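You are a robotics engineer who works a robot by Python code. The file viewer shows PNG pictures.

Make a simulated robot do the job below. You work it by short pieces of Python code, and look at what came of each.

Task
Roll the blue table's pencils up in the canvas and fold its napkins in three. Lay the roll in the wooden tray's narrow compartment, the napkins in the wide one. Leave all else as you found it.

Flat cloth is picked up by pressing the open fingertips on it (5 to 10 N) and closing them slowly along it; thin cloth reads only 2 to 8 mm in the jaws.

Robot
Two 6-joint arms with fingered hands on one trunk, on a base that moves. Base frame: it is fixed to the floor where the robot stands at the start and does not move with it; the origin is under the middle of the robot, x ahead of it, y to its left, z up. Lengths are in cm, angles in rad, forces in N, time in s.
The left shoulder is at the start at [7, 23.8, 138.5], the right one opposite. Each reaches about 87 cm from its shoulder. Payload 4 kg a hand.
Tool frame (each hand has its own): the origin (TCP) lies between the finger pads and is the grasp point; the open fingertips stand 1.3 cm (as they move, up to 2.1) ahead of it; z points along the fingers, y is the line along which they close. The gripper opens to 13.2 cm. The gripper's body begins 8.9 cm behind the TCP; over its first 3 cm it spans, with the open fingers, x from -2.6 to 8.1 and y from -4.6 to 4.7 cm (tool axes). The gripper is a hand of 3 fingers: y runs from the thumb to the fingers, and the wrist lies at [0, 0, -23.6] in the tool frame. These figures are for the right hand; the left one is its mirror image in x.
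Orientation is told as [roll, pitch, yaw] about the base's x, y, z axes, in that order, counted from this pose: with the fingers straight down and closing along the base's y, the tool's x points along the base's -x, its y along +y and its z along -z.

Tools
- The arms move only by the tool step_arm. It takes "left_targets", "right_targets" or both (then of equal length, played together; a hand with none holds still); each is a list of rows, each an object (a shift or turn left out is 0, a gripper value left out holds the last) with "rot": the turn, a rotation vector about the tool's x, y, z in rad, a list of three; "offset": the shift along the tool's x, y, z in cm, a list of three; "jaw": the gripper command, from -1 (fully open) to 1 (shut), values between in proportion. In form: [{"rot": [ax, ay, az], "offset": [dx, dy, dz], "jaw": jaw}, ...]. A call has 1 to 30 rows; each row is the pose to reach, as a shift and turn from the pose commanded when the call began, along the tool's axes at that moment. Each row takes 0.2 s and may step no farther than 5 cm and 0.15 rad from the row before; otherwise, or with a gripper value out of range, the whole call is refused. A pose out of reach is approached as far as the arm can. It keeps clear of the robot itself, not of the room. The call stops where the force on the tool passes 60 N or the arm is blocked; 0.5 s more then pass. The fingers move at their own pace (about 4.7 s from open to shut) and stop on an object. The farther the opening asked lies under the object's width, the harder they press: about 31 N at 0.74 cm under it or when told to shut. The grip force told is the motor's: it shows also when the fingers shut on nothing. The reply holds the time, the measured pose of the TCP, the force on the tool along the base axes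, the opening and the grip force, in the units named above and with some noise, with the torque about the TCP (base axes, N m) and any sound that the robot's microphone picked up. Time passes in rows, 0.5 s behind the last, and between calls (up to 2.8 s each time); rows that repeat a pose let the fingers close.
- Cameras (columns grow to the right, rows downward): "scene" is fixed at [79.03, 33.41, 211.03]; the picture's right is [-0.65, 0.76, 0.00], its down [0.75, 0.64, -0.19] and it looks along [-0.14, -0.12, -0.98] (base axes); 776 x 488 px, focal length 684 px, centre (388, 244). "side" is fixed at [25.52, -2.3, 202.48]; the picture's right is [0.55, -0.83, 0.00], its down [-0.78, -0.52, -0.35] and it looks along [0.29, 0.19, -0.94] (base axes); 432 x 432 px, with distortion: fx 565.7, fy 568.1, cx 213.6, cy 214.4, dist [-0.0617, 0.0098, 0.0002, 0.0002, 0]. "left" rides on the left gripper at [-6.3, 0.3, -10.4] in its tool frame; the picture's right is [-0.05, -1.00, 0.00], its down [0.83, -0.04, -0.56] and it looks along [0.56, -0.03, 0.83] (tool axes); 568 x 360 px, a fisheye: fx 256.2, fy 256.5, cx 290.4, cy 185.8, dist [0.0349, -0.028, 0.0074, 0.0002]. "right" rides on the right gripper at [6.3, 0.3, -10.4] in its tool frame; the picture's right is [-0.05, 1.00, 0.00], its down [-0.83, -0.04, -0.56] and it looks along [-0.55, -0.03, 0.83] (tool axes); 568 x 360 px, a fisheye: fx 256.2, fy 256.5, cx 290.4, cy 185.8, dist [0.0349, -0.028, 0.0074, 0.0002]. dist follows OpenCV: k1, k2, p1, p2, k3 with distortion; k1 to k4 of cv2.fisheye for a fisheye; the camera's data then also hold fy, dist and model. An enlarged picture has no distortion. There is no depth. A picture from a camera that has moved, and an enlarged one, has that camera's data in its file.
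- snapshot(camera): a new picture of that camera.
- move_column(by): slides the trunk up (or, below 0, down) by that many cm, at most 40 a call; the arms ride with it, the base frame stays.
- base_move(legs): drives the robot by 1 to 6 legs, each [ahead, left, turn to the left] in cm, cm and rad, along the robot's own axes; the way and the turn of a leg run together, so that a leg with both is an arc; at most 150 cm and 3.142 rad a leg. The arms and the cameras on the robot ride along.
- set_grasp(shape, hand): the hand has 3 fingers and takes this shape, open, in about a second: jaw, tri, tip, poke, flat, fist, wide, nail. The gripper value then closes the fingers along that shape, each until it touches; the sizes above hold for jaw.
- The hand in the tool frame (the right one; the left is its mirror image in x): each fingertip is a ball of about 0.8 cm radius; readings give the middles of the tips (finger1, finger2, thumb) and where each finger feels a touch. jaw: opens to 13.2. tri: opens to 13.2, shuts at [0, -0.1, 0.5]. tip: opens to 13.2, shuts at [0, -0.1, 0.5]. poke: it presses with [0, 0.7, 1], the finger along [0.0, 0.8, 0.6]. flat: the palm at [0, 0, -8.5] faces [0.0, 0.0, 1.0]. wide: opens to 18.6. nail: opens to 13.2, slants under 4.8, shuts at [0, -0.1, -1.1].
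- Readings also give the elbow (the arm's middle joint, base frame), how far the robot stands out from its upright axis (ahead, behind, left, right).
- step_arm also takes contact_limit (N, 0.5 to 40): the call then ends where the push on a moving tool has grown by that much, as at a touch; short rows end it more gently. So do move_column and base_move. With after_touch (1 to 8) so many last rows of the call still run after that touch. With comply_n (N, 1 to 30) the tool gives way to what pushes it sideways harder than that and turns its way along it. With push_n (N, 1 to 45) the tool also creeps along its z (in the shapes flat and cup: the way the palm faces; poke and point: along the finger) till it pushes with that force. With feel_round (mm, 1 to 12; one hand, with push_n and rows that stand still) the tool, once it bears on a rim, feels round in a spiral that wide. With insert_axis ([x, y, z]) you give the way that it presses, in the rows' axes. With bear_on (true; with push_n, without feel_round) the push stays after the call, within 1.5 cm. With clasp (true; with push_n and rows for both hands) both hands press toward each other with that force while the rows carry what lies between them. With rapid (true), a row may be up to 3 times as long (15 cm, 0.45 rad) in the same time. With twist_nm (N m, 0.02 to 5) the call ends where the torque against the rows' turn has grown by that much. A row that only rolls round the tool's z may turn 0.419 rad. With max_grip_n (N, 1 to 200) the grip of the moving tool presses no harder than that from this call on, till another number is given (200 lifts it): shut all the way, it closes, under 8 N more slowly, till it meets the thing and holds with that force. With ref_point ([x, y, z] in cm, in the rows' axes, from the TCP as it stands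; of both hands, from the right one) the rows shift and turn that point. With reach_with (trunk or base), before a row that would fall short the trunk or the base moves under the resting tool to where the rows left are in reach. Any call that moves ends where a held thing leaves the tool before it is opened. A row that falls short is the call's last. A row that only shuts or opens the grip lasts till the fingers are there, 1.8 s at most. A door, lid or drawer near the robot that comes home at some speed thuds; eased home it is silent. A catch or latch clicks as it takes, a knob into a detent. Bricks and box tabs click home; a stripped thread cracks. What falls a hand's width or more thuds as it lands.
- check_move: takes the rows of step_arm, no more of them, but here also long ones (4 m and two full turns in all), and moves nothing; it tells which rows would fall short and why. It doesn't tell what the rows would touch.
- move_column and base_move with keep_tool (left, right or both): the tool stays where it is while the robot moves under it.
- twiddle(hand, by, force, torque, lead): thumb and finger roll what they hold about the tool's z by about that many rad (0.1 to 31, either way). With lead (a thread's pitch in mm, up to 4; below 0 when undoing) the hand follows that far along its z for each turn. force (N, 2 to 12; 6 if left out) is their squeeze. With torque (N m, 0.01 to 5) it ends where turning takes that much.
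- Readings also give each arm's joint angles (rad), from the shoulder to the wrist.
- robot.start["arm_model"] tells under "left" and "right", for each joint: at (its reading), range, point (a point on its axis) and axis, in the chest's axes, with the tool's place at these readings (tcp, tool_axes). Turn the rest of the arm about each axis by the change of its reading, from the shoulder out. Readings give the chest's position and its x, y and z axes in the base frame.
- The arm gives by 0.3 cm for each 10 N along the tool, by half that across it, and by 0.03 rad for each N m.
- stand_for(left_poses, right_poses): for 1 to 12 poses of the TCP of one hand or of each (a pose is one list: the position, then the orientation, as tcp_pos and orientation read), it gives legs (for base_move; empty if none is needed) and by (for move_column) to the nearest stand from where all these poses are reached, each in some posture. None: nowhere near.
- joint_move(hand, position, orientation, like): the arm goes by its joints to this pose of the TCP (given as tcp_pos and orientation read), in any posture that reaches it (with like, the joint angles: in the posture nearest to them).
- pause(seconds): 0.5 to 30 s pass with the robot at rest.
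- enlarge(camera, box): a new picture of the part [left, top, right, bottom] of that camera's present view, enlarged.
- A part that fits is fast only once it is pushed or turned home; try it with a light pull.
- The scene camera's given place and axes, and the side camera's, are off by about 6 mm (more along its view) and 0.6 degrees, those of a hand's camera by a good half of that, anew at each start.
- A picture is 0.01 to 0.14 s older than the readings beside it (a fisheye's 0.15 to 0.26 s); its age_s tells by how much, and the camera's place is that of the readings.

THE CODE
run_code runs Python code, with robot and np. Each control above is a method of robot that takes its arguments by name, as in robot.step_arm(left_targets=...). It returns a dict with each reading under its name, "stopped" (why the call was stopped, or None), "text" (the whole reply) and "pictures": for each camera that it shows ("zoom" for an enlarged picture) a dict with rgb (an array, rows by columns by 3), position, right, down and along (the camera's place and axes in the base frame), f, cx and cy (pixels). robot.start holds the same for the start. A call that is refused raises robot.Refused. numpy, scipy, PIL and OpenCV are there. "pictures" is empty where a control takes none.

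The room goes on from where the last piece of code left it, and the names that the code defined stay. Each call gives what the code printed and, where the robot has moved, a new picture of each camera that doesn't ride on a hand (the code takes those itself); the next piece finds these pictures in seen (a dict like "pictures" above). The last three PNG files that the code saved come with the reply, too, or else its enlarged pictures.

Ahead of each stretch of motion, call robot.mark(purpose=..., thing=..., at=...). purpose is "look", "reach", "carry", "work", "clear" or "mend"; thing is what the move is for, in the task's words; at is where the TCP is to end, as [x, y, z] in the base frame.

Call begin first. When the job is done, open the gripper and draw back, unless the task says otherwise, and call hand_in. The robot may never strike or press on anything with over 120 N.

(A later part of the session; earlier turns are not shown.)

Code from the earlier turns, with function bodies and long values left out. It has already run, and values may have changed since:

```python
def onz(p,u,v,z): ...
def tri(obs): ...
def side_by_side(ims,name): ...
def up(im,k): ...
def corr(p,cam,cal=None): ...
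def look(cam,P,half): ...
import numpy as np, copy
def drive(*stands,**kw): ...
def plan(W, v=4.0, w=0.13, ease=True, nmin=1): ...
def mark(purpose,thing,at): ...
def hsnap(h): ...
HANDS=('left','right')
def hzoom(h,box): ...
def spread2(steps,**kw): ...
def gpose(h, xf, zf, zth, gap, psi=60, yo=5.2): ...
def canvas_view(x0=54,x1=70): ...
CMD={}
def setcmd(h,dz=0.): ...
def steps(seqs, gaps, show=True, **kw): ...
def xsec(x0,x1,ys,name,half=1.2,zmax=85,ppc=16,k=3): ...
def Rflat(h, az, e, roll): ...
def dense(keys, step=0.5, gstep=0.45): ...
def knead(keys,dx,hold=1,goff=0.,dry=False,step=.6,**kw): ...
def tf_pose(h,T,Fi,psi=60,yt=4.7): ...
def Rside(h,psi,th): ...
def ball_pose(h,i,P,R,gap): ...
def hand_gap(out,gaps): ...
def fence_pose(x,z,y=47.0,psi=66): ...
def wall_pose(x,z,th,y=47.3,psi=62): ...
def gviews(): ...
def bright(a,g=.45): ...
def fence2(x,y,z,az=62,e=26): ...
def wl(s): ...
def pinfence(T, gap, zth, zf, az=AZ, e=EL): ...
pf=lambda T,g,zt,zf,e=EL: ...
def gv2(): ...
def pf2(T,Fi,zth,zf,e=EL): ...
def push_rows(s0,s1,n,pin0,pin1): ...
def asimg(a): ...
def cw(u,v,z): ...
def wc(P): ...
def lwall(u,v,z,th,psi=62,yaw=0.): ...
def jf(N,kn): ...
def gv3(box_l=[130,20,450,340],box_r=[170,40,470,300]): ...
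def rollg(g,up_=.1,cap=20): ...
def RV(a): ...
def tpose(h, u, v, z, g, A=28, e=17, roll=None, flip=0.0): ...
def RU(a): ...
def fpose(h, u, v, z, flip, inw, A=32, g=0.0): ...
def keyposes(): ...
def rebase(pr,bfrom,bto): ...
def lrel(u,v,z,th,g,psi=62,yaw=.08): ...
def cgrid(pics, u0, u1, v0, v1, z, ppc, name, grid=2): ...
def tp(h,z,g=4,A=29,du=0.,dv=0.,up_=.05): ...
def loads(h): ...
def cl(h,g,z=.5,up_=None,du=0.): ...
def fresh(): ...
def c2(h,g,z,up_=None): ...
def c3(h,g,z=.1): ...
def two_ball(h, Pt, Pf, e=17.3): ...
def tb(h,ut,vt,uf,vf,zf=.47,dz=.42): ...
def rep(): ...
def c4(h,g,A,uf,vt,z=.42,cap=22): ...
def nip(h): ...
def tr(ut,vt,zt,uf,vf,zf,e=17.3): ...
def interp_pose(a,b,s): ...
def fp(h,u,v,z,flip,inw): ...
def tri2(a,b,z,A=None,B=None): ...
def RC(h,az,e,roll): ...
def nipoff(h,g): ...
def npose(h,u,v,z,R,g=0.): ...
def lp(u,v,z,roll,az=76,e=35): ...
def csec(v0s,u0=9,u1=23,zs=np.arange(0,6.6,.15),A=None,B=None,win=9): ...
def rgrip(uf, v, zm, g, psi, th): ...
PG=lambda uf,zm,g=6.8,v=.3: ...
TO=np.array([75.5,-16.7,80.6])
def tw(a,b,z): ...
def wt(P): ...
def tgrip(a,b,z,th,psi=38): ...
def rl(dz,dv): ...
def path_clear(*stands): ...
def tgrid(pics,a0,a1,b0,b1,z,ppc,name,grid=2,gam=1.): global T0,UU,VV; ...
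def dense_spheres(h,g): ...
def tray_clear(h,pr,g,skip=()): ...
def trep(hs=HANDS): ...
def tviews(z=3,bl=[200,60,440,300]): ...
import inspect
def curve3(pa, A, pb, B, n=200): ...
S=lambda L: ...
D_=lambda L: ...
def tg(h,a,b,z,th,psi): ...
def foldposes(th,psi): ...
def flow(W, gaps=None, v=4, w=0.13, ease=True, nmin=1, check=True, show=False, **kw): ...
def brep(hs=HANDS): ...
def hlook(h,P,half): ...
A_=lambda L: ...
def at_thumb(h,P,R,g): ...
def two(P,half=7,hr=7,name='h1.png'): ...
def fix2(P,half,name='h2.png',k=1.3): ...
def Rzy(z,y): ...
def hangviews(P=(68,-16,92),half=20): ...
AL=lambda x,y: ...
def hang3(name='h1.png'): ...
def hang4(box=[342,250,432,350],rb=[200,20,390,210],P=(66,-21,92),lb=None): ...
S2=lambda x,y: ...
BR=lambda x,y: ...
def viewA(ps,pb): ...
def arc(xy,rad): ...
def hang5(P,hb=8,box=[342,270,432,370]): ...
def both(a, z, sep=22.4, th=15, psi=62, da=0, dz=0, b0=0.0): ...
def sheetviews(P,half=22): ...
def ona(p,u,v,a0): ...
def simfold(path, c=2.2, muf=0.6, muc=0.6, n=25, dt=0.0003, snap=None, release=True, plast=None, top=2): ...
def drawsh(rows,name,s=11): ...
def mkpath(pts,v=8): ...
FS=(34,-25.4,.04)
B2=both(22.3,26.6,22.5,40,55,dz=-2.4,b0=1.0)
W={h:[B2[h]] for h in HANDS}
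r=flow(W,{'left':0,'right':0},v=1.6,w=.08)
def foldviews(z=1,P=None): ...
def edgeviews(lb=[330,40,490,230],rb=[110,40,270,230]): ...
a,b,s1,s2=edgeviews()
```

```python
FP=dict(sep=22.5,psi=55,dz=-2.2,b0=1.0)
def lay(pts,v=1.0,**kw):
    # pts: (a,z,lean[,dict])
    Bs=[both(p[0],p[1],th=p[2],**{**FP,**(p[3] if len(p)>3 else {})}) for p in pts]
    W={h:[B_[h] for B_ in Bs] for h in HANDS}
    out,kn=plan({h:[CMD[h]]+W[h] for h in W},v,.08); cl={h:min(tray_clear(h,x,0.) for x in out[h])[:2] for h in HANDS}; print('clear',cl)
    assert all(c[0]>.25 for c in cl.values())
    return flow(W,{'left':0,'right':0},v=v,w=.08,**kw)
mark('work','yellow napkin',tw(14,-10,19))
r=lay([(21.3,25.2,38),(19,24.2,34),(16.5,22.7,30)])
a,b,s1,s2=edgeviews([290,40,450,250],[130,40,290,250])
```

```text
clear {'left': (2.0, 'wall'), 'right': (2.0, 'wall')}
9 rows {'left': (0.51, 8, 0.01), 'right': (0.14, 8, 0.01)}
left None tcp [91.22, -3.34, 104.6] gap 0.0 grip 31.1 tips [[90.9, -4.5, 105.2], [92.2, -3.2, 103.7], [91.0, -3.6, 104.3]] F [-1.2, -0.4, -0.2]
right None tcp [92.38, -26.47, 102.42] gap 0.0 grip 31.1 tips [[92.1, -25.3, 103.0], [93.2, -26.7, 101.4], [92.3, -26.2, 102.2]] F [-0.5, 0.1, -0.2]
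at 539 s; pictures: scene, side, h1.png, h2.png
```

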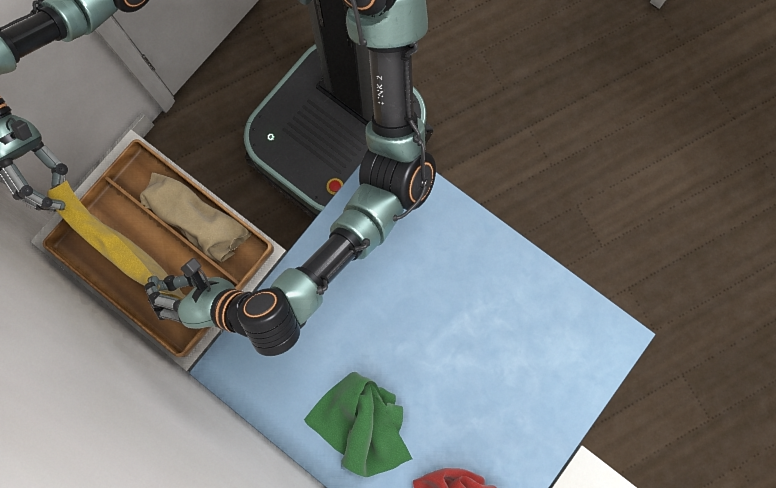

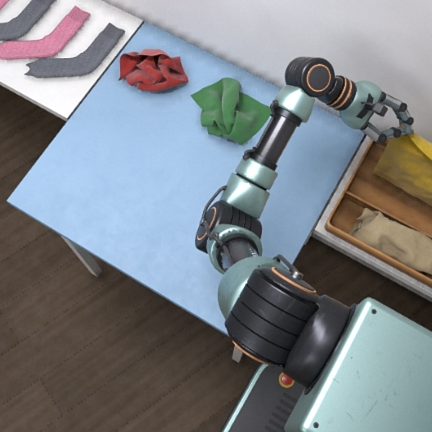

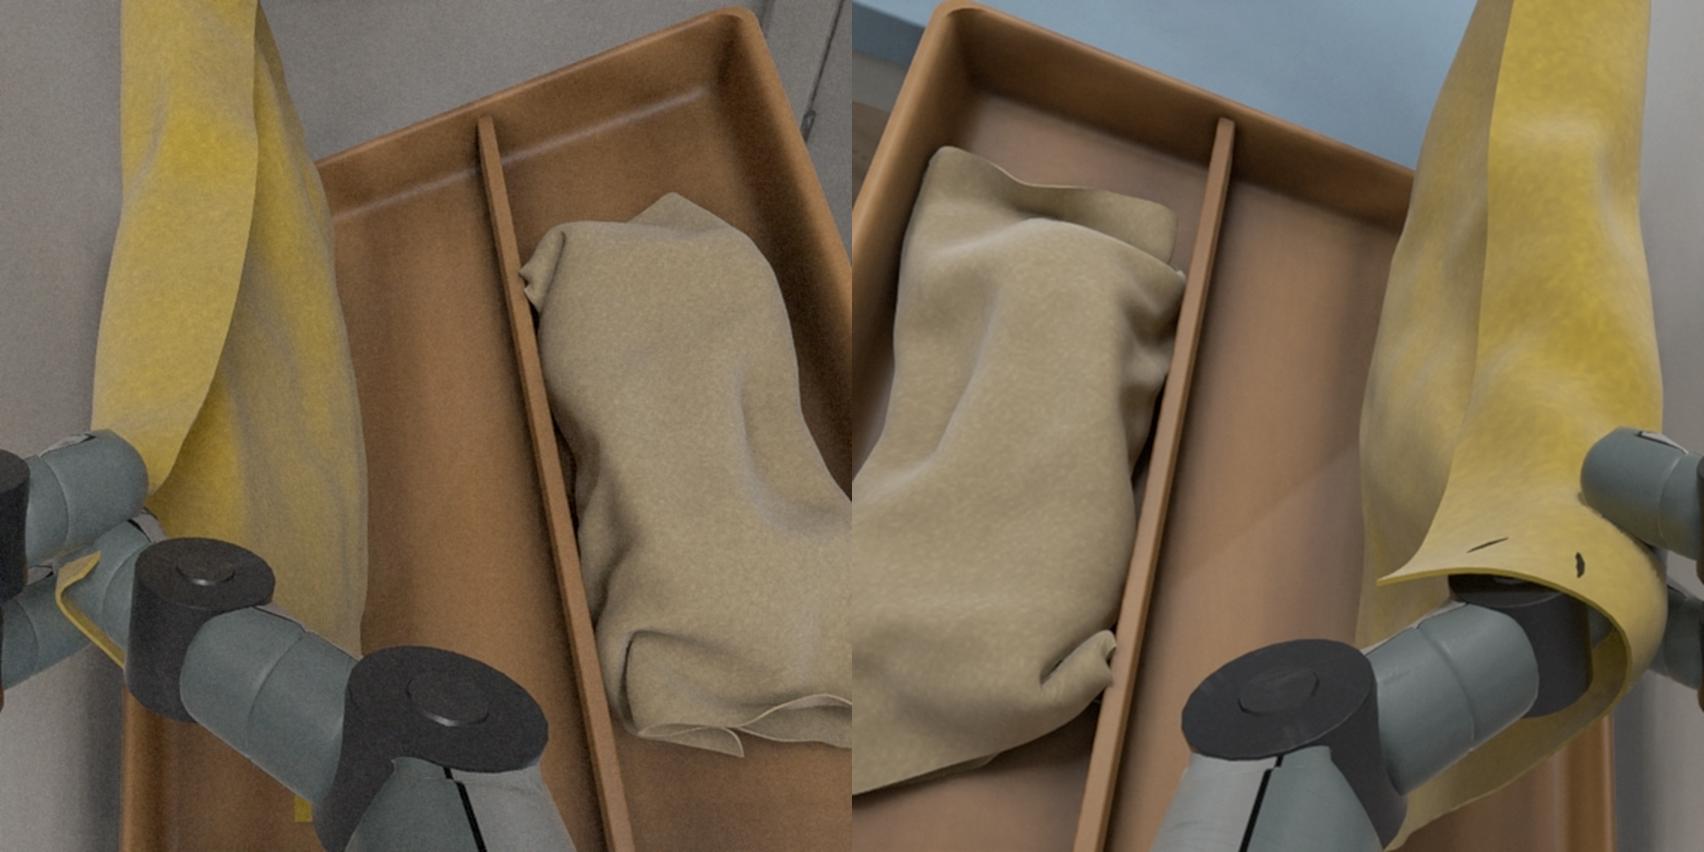

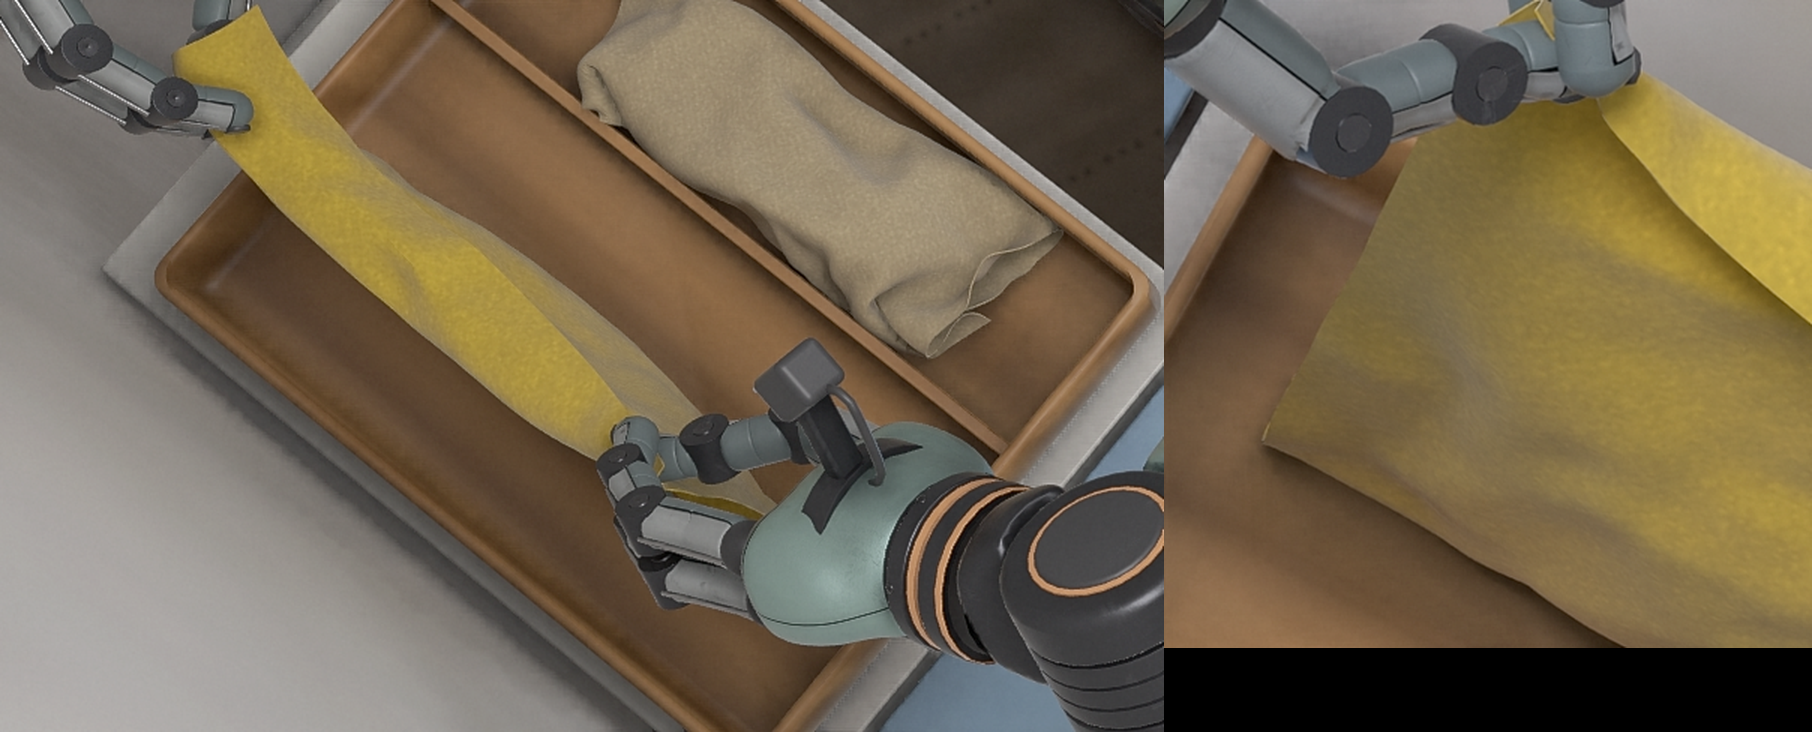

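```python
print('left corner',wt(onz(a,296/1.5,822/1.5,TO[2]+.1)))
for z in (1,2,3):
    print(z,'side',[wt(onz(s2,(x-1164)/1.5,y/1.5,TO[2]+z))[0,:2].round(1).tolist() for x,y in [(1263,442),(1400,512),(1530,585),(1625,646)]])
    print(z,'scene',[wt(onz(s1,x/1.5,y/1.5,TO[2]+z))[0,:2].round(1).tolist() for x,y in [(380,162),(470,222),(600,315),(690,405),(770,495)]])
print('scene far',[wt(onz(s1,x/1.5,y/1.5,TO[2]))[0,:2].round(1).tolist() for x,y in [(300,230),(420,335),(520,412),(600,462)]])
a2=hzoom('left',[270,230,380,360]); b2=hzoom('right',[220,230,330,360]); side_by_side([up(bright(a2['rgb'],.8),1.3),up(bright(b2['rgb'],.8),1.3)],'h1.png')
```

```text
left corner [[19.42 13.48  0.1 ]]
1 side [[17.3, 13.1], [17.2, 9.2], [17.0, 5.5], [16.7, 2.7]]
1 scene [[16.0, -14.5], [15.6, -9.4], [15.2, -2.1], [15.8, 3.7], [16.7, 9.1]]
2 side [[16.7, 13.1], [16.7, 9.2], [16.5, 5.6], [16.2, 2.8]]
2 scene [[16.0, -14.0], [15.5, -9.0], [15.2, -1.7], [15.8, 4.1], [16.6, 9.4]]
3 side [[16.2, 13.1], [16.1, 9.3], [16.0, 5.6], [15.6, 2.9]]
3 scene [[15.9, -13.5], [15.5, -8.5], [15.1, -1.3], [15.7, 4.4], [16.5, 9.7]]
scene far [[20.6, -15.7], [20.9, -8.2], [20.7, -2.4], [20.2, 1.9]]
at 542 s; pictures: h1.png
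```

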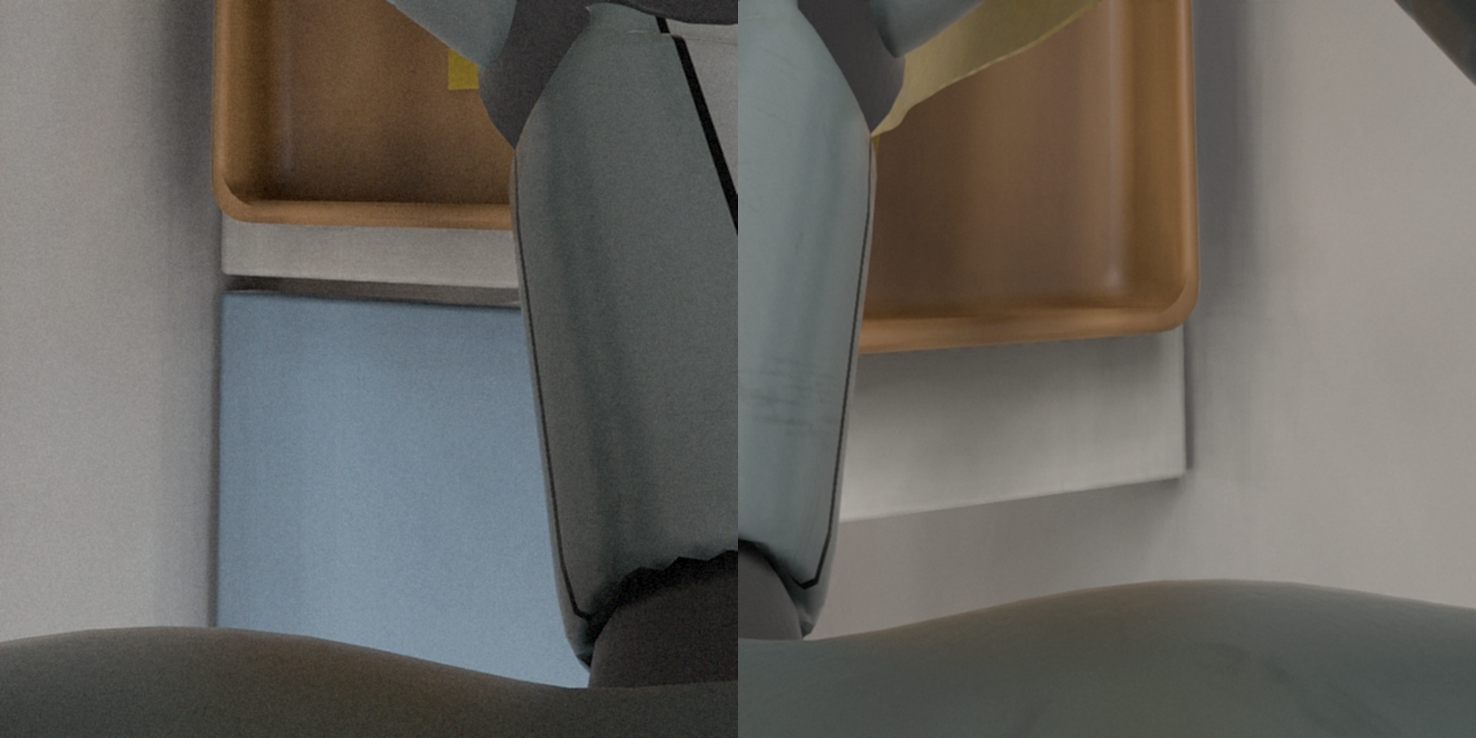

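```python
def prof(X): 
    i=np.nonzero(X[:,1]>.15)[0][0]; up_=X[i-1:]; return [round(float(X[0,0]),1)]+[round(float(np.interp(z,up_[:12,1],up_[:12,0])),1) for z in (1,2,3,6)]
P0=[(22.3,26.5,20),(22.3,26.49,20),(21.3,25.1,20),(19,24.1,15),(16.5,22.6,10),(16.5,22.59,10)]
def tpath(pts,v=4,hold={}):
    P=mkpath(pts,v)
    for i,t in hold.items(): P[i:,0]+=t
    return P
for c_ in (1.2,1.6,2.,2.4):
    print(c_,[prof(simfold(tpath(P0,hold={1:.8,5:.8}),c=c_,muf=m,release=False)[-1]) for m in (.2,.5,.9)])
```

```text
1.2 [[21.1, 18.1, 17.6, 17.4, 17.1], [21.9, 18.9, 18.3, 18.0, 17.5], [21.9, 19.0, 18.4, 18.1, 17.5]]
1.6 [[21.4, 18.4, 17.8, 17.5, 17.1], [21.9, 19.0, 18.3, 18.0, 17.4], [22.0, 19.0, 18.4, 18.0, 17.5]]
2.0 [[21.7, 18.8, 18.0, 17.6, 17.1], [22.0, 19.1, 18.4, 17.9, 17.3], [22.0, 19.1, 18.4, 17.9, 17.4]]
2.4 [[22.0, 19.2, 18.3, 17.8, 17.1], [22.1, 19.3, 18.4, 17.9, 17.2], [22.1, 19.3, 18.4, 17.9, 17.2]]
at 542 s; pictures: none, as the robot has not moved
```

```python
print([prof(simfold(tpath(P0,hold={1:.8,5:2}),c=c_,muf=.01,release=False)[-1]) for c_ in (1.2,1.6,2.,2.4)])
r=lay([(15.6,20.6,27),(14.0,18.2,24)])
def foldviews():
    s1=look('scene',tw(16,0,4),17); l_=hsnap('left'); r_=hsnap('right'); s2=corr(robot.enlarge(camera='side',box=[352,135,432,215])['pictures']['zoom'],'side')
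    side_by_side([up(bright(l_['rgb'][:,120:440],.85),2.4),up(bright(r_['rgb'][:,130:450],.8),2.4)],'h1.png')
    side_by_side([up(bright(s1['rgb'],.8),1.5),up(bright(s2['rgb'],.8),1.5)],'h2.png'); return s1,s2,l_,r_
s1,s2,l_,r_=foldviews()
```

```text
[[20.0, 16.9, 16.6, 16.5, 16.5], [20.4, 17.4, 16.8, 16.6, 16.5], [20.8, 17.8, 17.1, 16.8, 16.5], [21.2, 18.4, 17.5, 17.1, 16.6]]
clear {'left': (7.11, 'wall'), 'right': (7.11, 'wall')}
7 rows {'left': (0.5, 5, 0.02), 'right': (0.13, 6, 0.01)}
left None tcp [88.73, -3.41, 100.13] gap 0.0 grip 30.6 tips [[88.5, -4.5, 100.8], [89.6, -3.3, 99.1], [88.5, -3.7, 99.8]] F [-1.1, -0.2, 0.0]
right None tcp [89.85, -26.59, 97.9] gap 0.0 grip 31.5 tips [[89.7, -25.4, 98.5], [90.6, -26.9, 96.8], [89.7, -26.4, 97.7]] F [-0.3, 0.0, -0.7]
at 547 s; pictures: scene, side, h1.png, h2.png
```

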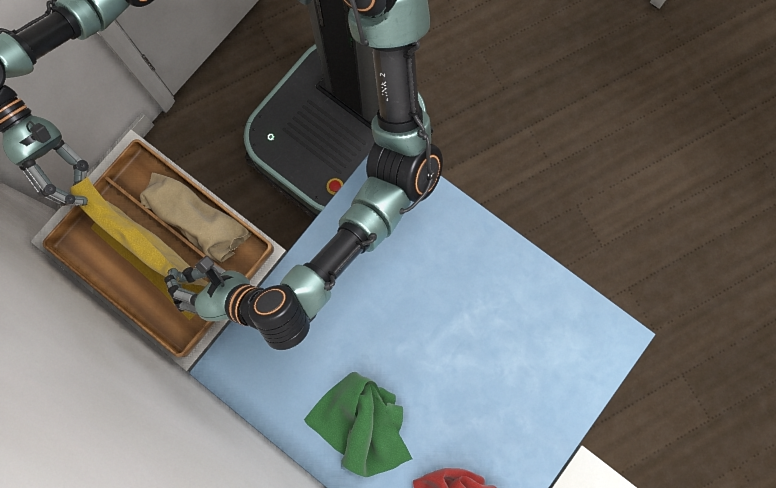

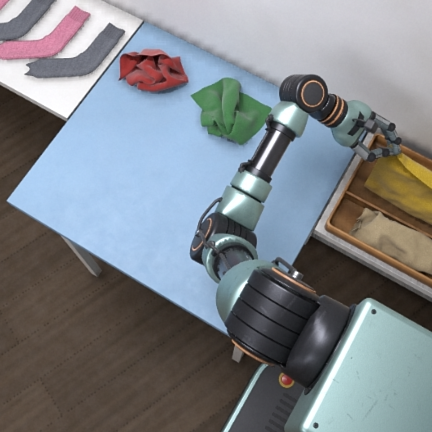

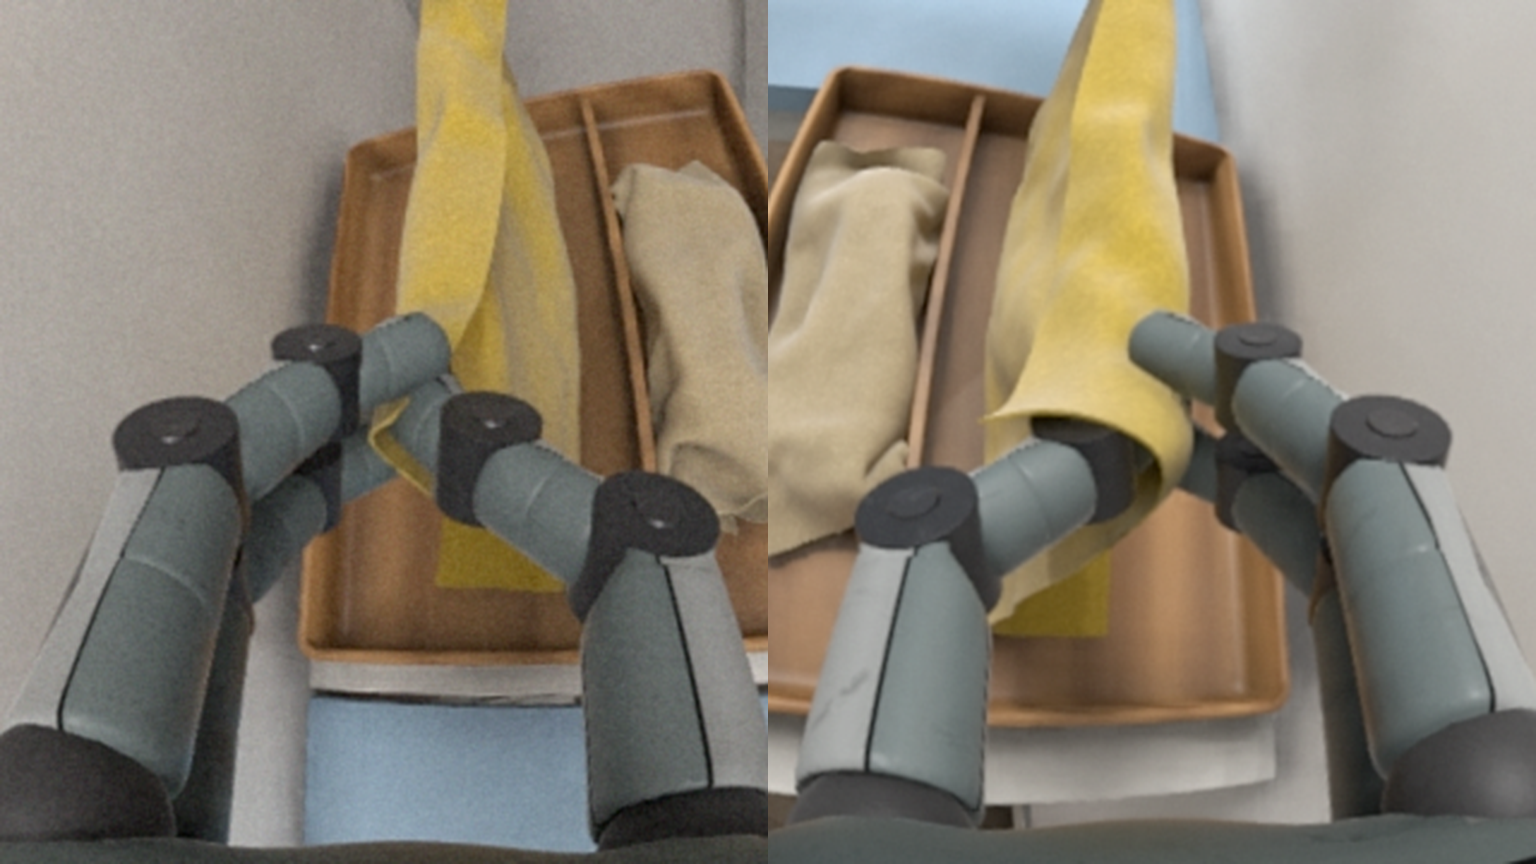

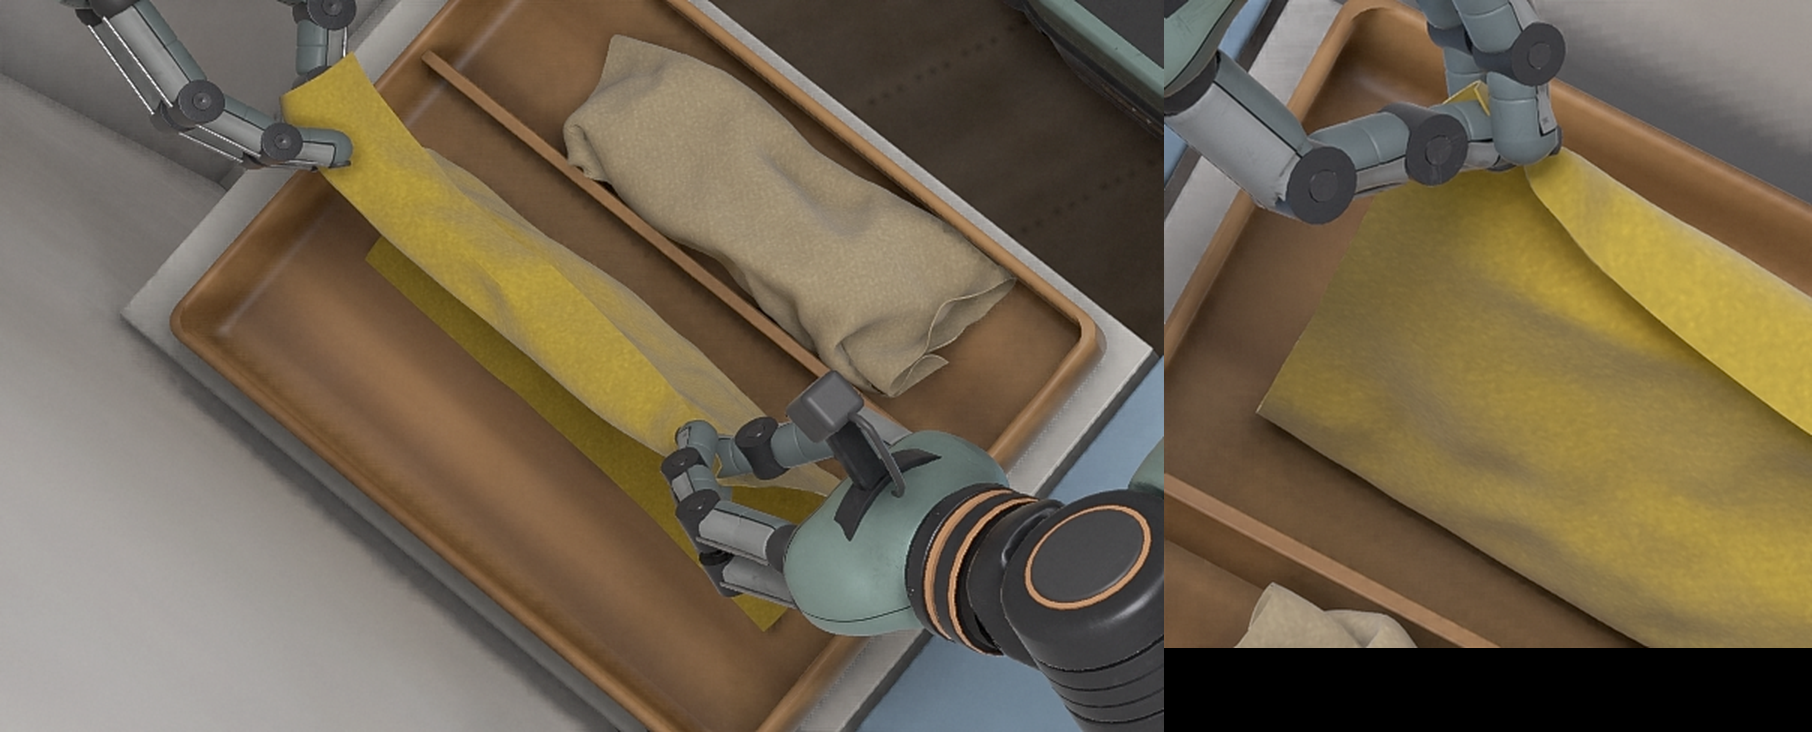

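```python
SC=lambda L,z:[wt(onz(s1,x/1.5,y/1.5,TO[2]+z))[0,:2].round(1).tolist() for x,y in L]
SD=lambda L,z:[wt(onz(s2,(x-1164)/1.5,y/1.5,TO[2]+z))[0,:2].round(1).tolist() for x,y in L]
print('edge',SC([(366,261),(500,378),(620,485),(765,631)],.1))
for z in (1,2,3): print(z,'scene',SC([(430,150),(520,210),(620,290),(700,360),(825,490)],z),'side',SD([(1257,412),(1400,502),(1640,645)],z))
```

```text
edge [[18.2, -13.9], [18.5, -5.0], [18.9, 3.0], [19.9, 12.9]]
1 scene [[12.2, -14.7], [11.8, -9.3], [11.8, -2.9], [12.0, 2.4], [13.1, 11.1]] side [[13.1, 13.5], [12.6, 8.7], [12.1, 0.9]]
2 scene [[12.1, -14.2], [11.7, -8.8], [11.7, -2.5], [12.0, 2.7], [13.0, 11.4]] side [[12.6, 13.6], [12.1, 8.8], [11.6, 1.1]]
3 scene [[12.1, -13.7], [11.7, -8.4], [11.7, -2.1], [11.9, 3.1], [13.0, 11.7]] side [[12.1, 13.6], [11.6, 8.9], [11.0, 1.2]]
at 547 s; pictures: none, as the robot has not moved
```

```python
PRE=[(19.5,25.5,-30),(19.5,25.0,-30),(18,24.,-20),(16,22.5,0),(15.2,20.4,5),(13.6,18.0,5),(13.6,17.99,5)]
def start_state(c_,m):
    return simfold(tpath(PRE,hold={6:.6}),c=c_,muf=m,release=False)[-1]
for c_ in (1.2,1.6,2.,2.4):
    print(c_,[prof(start_state(c_,m)) for m in (.2,.4,.7)])
```

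```text
1.2 [[15.6, 16.3, 15.3, 14.9, 14.3], [19.7, 20.3, 14.4, 14.2, 14.0], [19.7, 20.5, 14.5, 14.3, 14.1]]
1.6 [[13.8, 19.6, 19.1, 17.9, 15.6], [21.2, 13.5, 13.1, 12.9, 12.9], [21.0, 13.4, 12.9, 12.8, 12.8]]
2.0 [[19.7, 12.2, 11.8, 11.7, 12.3], [19.5, 12.0, 11.6, 11.5, 12.1], [19.5, 12.0, 11.6, 11.5, 12.2]]
2.4 [[20.1, 12.6, 12.0, 11.8, 12.2], [19.5, 12.1, 11.5, 11.4, 11.9], [19.5, 12.1, 11.5, 11.4, 11.9]]
at 547 s; pictures: none, as the robot has not moved
```

```python
import os; print(os.cpu_count())
src=inspect.getsource(simfold).replace("def simfold(path,","def simfold2(path,tip=19.,").replace("V=np.zeros_like(X); bf","X=init_shape(path[0],tip,n,N); V=np.zeros_like(X); bf").replace("        if it%20==0:","        F[:,0]+=1e5*np.maximum(9.2-X[:,0],0)*(X[:,1]<2.7)*(X[:,0]>8.6)-1e5*np.maximum(X[:,0]-25.2,0)\n        if it%20==0:")
def init_shape(p,tip,n,N):
    from scipy.optimize import brentq
    def curve(f):
        r=1.5; th=np.linspace(0,np.pi/2,12); P=np.vstack([[tip,.1],np.c_[f+r-r*np.sin(th),.1+r-r*np.cos(th)],[p[1],p[2]]]); return P,np.r_[0,np.cumsum(np.linalg.norm(np.diff(P,axis=0),axis=1))]
    P,s=curve(brentq(lambda f:curve(f)[1][-1]-n,0,tip-1.6)); X=np.c_[np.interp(np.arange(n+1),s,P[:,0]),np.interp(np.arange(n+1),s,P[:,1])]
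    return np.vstack([X,X[-1]+np.outer(np.arange(1,N-n),[0,1])])
exec(src)
def quality(X):
    a=X[:,0]; i1=int(a[:15].argmin()); i2=i1+int(a[i1:].argmax()); return dict(s1=i1,s2=i2,tip=round(a[0],1),f1=round(a[i1],1),f2=round(a[i2],1),end=round(a[-1],1),h=round(X[:,1].max(),1))
def trial(pts,tip=19.,cs=(1.3,1.7,2.1),ms=(.4,),n=24,name='sim.png',skip=2,**kw):
    R_=[]
    for c_ in cs:
        for m in ms:
            sh=simfold2(tpath([pts[0],(pts[0][0],pts[0][1]-.001,pts[0][2])]+list(pts[1:]),v=6,hold={1:.5}),tip=tip,c=c_,muf=m,muc=m,n=n,top=27-n,**kw); R_.append(sh[1:]); print(c_,m,prof(sh[1]),{k:float(v) for k,v in quality(sh[-1]).items()})
    drawsh([r[-8:] for r in R_],name)
trial([(13.6,17.9,5),(13,15.5,5),(16,13,5),(19.5,10,0),(20.5,7.5,0),(18,5.5,25),(13.5,4,45)])
```

```text
2
1.3 0.4 [19.0, 12.3, 12.2, 12.3, 12.8] {'s1': 8.0, 's2': 17.0, 'tip': 19.0, 'f1': 11.0, 'f2': 19.2, 'end': 9.5, 'h': 1.4}
1.7 0.4 [19.0, 12.3, 12.0, 12.0, 12.5] {'s1': 8.0, 's2': 17.0, 'tip': 19.0, 'f1': 11.1, 'f2': 19.6, 'end': 10.2, 'h': 1.8}
2.1 0.4 [19.0, 12.4, 11.9, 11.8, 12.3] {'s1': 8.0, 's2': 17.0, 'tip': 19.0, 'f1': 11.2, 'f2': 19.3, 'end': 10.5, 'h': 2.4}
at 547 s; pictures: sim.png
```

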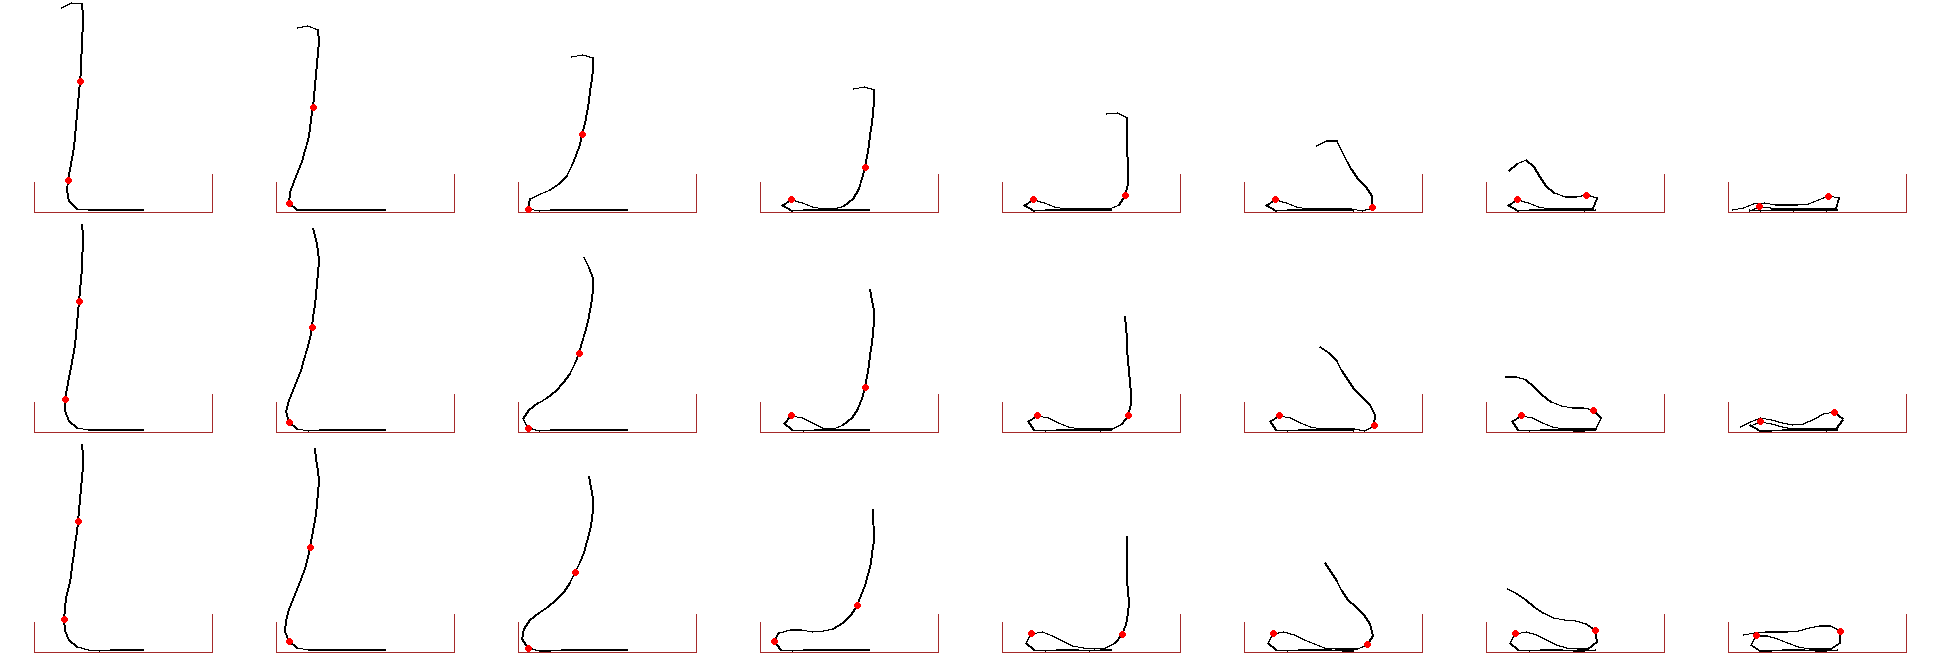

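```python
FP=dict(sep=22.7,psi=55,dz=-3.3,b0=.9,da=-1.2)
r=lay([(13.5,15.8,20),(16.2,13.2,16),(19.0,10.3,12)],v=1.1)
s1,s2,l_,r_=foldviews()
```

```text
clear {'left': (2.97, 'wall'), 'right': (4.17, 'wall')}
11 rows {'left': (0.41, 8, 0.02), 'right': (0.13, 0, 0.02)}
left None tcp [94.37, -3.19, 92.77] gap 0.0 grip 31.2 tips [[94.3, -4.3, 93.5], [95.0, -3.1, 91.6], [94.1, -3.5, 92.5]] F [-1.2, -0.6, -0.3]
right None tcp [94.39, -26.58, 89.49] gap 0.0 grip 30.8 tips [[94.3, -25.4, 90.1], [94.9, -26.9, 88.3], [94.3, -26.4, 89.4]] F [-0.2, 0.4, -0.6]
at 553 s; pictures: scene, side, h1.png, h2.png
```

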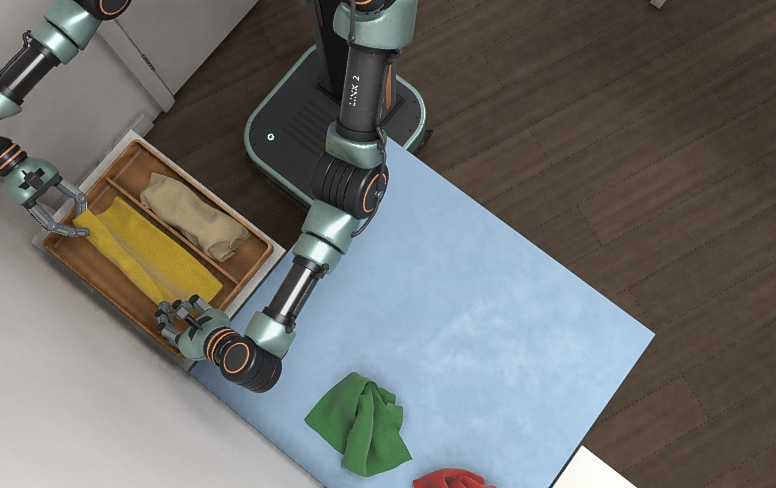

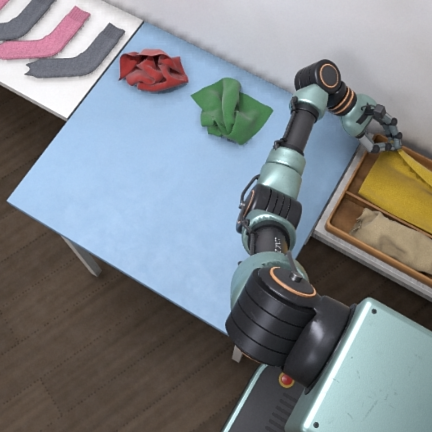

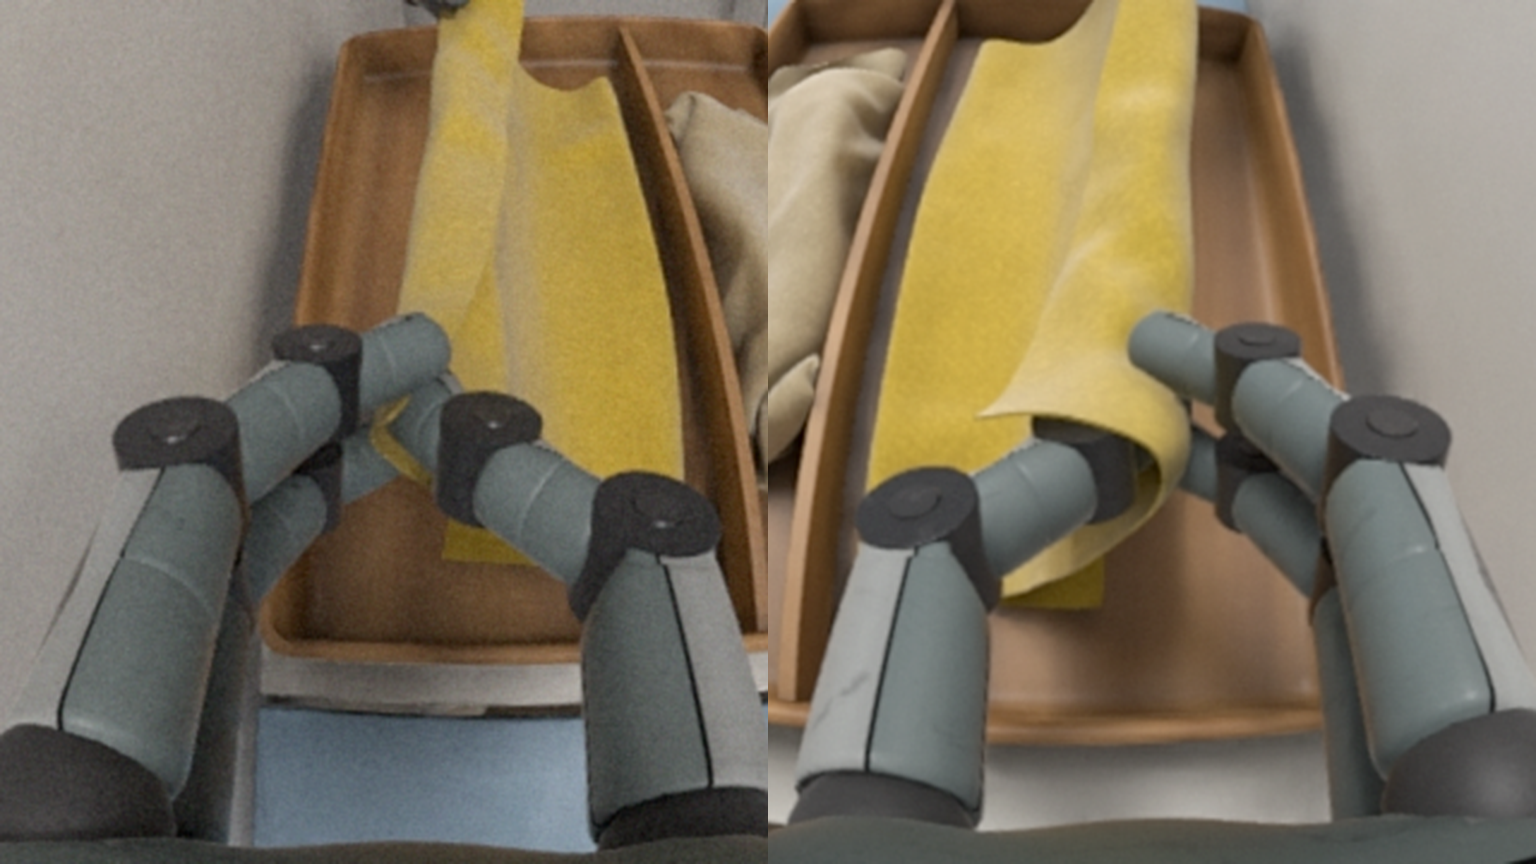

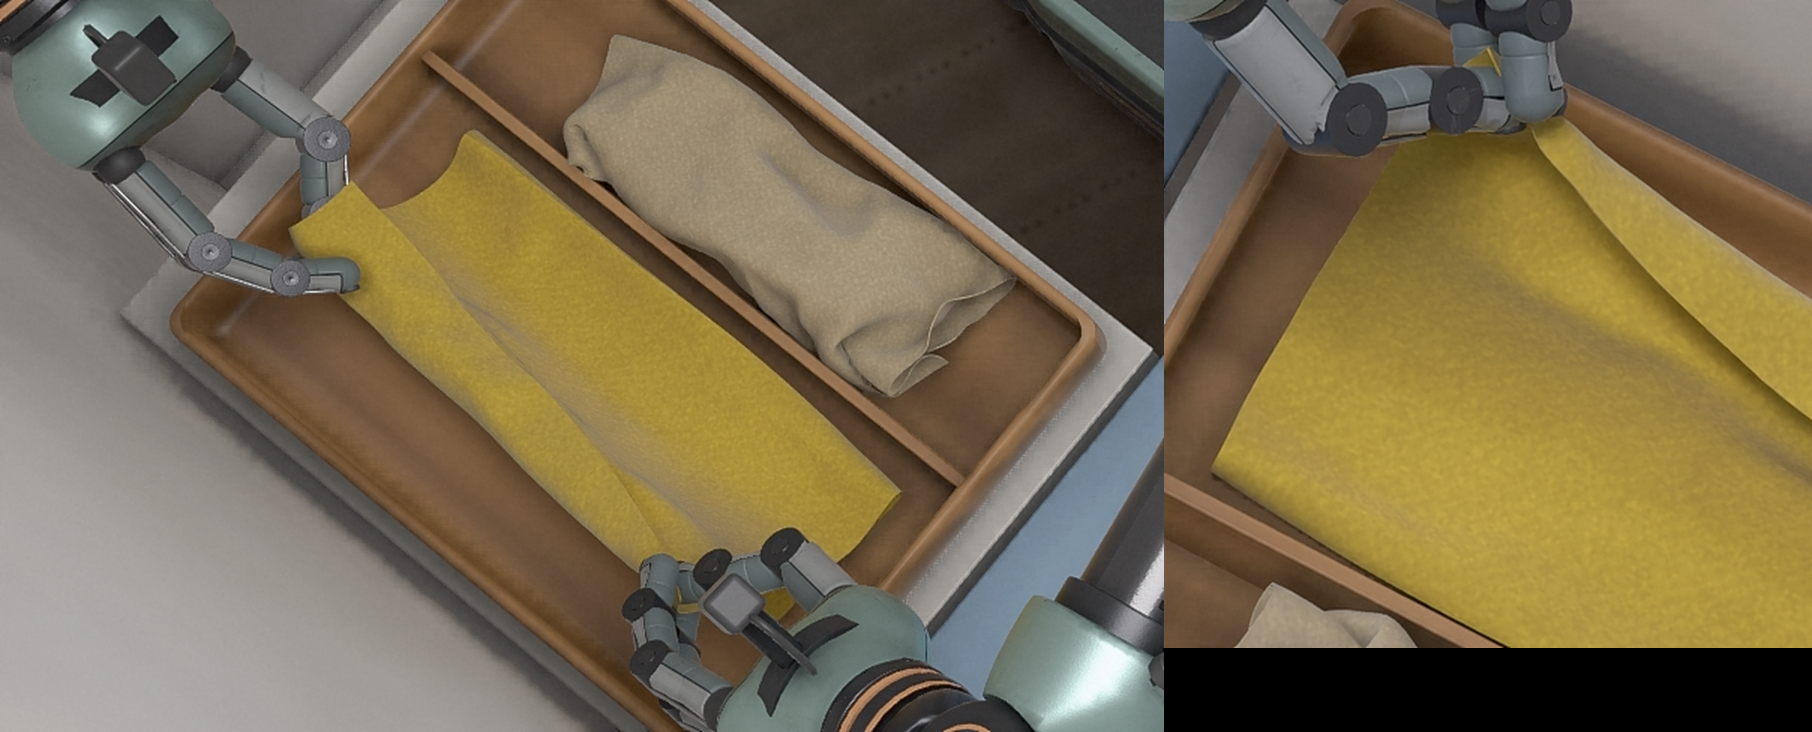

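```python
for z in (.7,1.2,1.8): print(z,'fold',SC([(470,130),(600,228),(760,355),(901,493)],z),'side',SD([(1212,468),(1350,552),(1510,645)],z))
print('tipL',wt(onz(l_,120+443/2.4,558/2.4,TO[2]+.1)),'tipR',wt(onz(r_,130+(1102-768)/2.4,607/2.4,TO[2]+.1)))
print('fold L',wt(tri([(s1,901/1.5,493/1.5),(s2,(1212-1164)/1.5,468/1.5)])[0]), 'fold R',wt(tri([(s1,470/1.5,130/1.5),(l_,120+607/2.4,77/2.4)])[0]))
print('corner R',wt(tri([(s1,351/1.5,181/1.5),(r_,130+(976-768)/2.4,416/2.4)])[0]))
trial([(13.6,17.9,5),(13,15.5,5),(15.8,12.9,5),(18.6,10,0),(19.8,7.4,0),(17.5,5.5,25),(13.8,4,45)])
```

```text
0.7 fold [[10.3, -14.0], [10.1, -5.8], [10.1, 4.3], [11.0, 13.9]] side [[11.0, 13.9], [10.6, 9.3], [10.3, 4.1]]
1.2 fold [[10.3, -13.8], [10.1, -5.6], [10.1, 4.5], [11.0, 14.1]] side [[10.7, 13.9], [10.4, 9.3], [10.1, 4.2]]
1.8 fold [[10.2, -13.5], [10.0, -5.3], [10.0, 4.7], [11.0, 14.2]] side [[10.4, 13.9], [10.1, 9.4], [9.8, 4.2]]
tipL [[20.02 13.28  0.1 ]] tipR [[ 17.8  -13.65   0.1 ]]
fold L [[11.03 13.9   0.6 ]] fold R [[ 10.22 -13.77   1.12]]
corner R [[ 14.79 -11.66  10.83]]
1.3 0.4 [19.0, 12.3, 12.2, 12.3, 12.8] {'s1': 8.0, 's2': 17.0, 'tip': 19.0, 'f1': 11.0, 'f2': 19.2, 'end': 10.3, 'h': 1.3}
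1.7 0.4 [19.0, 12.3, 12.0, 12.0, 12.5] {'s1': 8.0, 's2': 18.0, 'tip': 19.0, 'f1': 11.0, 'f2': 19.5, 'end': 11.0, 'h': 1.8}
2.1 0.4 [19.0, 12.4, 11.9, 11.8, 12.3] {'s1': 9.0, 's2': 18.0, 'tip': 19.0, 'f1': 10.7, 'f2': 19.2, 'end': 11.1, 'h': 2.3}
at 553 s; pictures: sim.png
```

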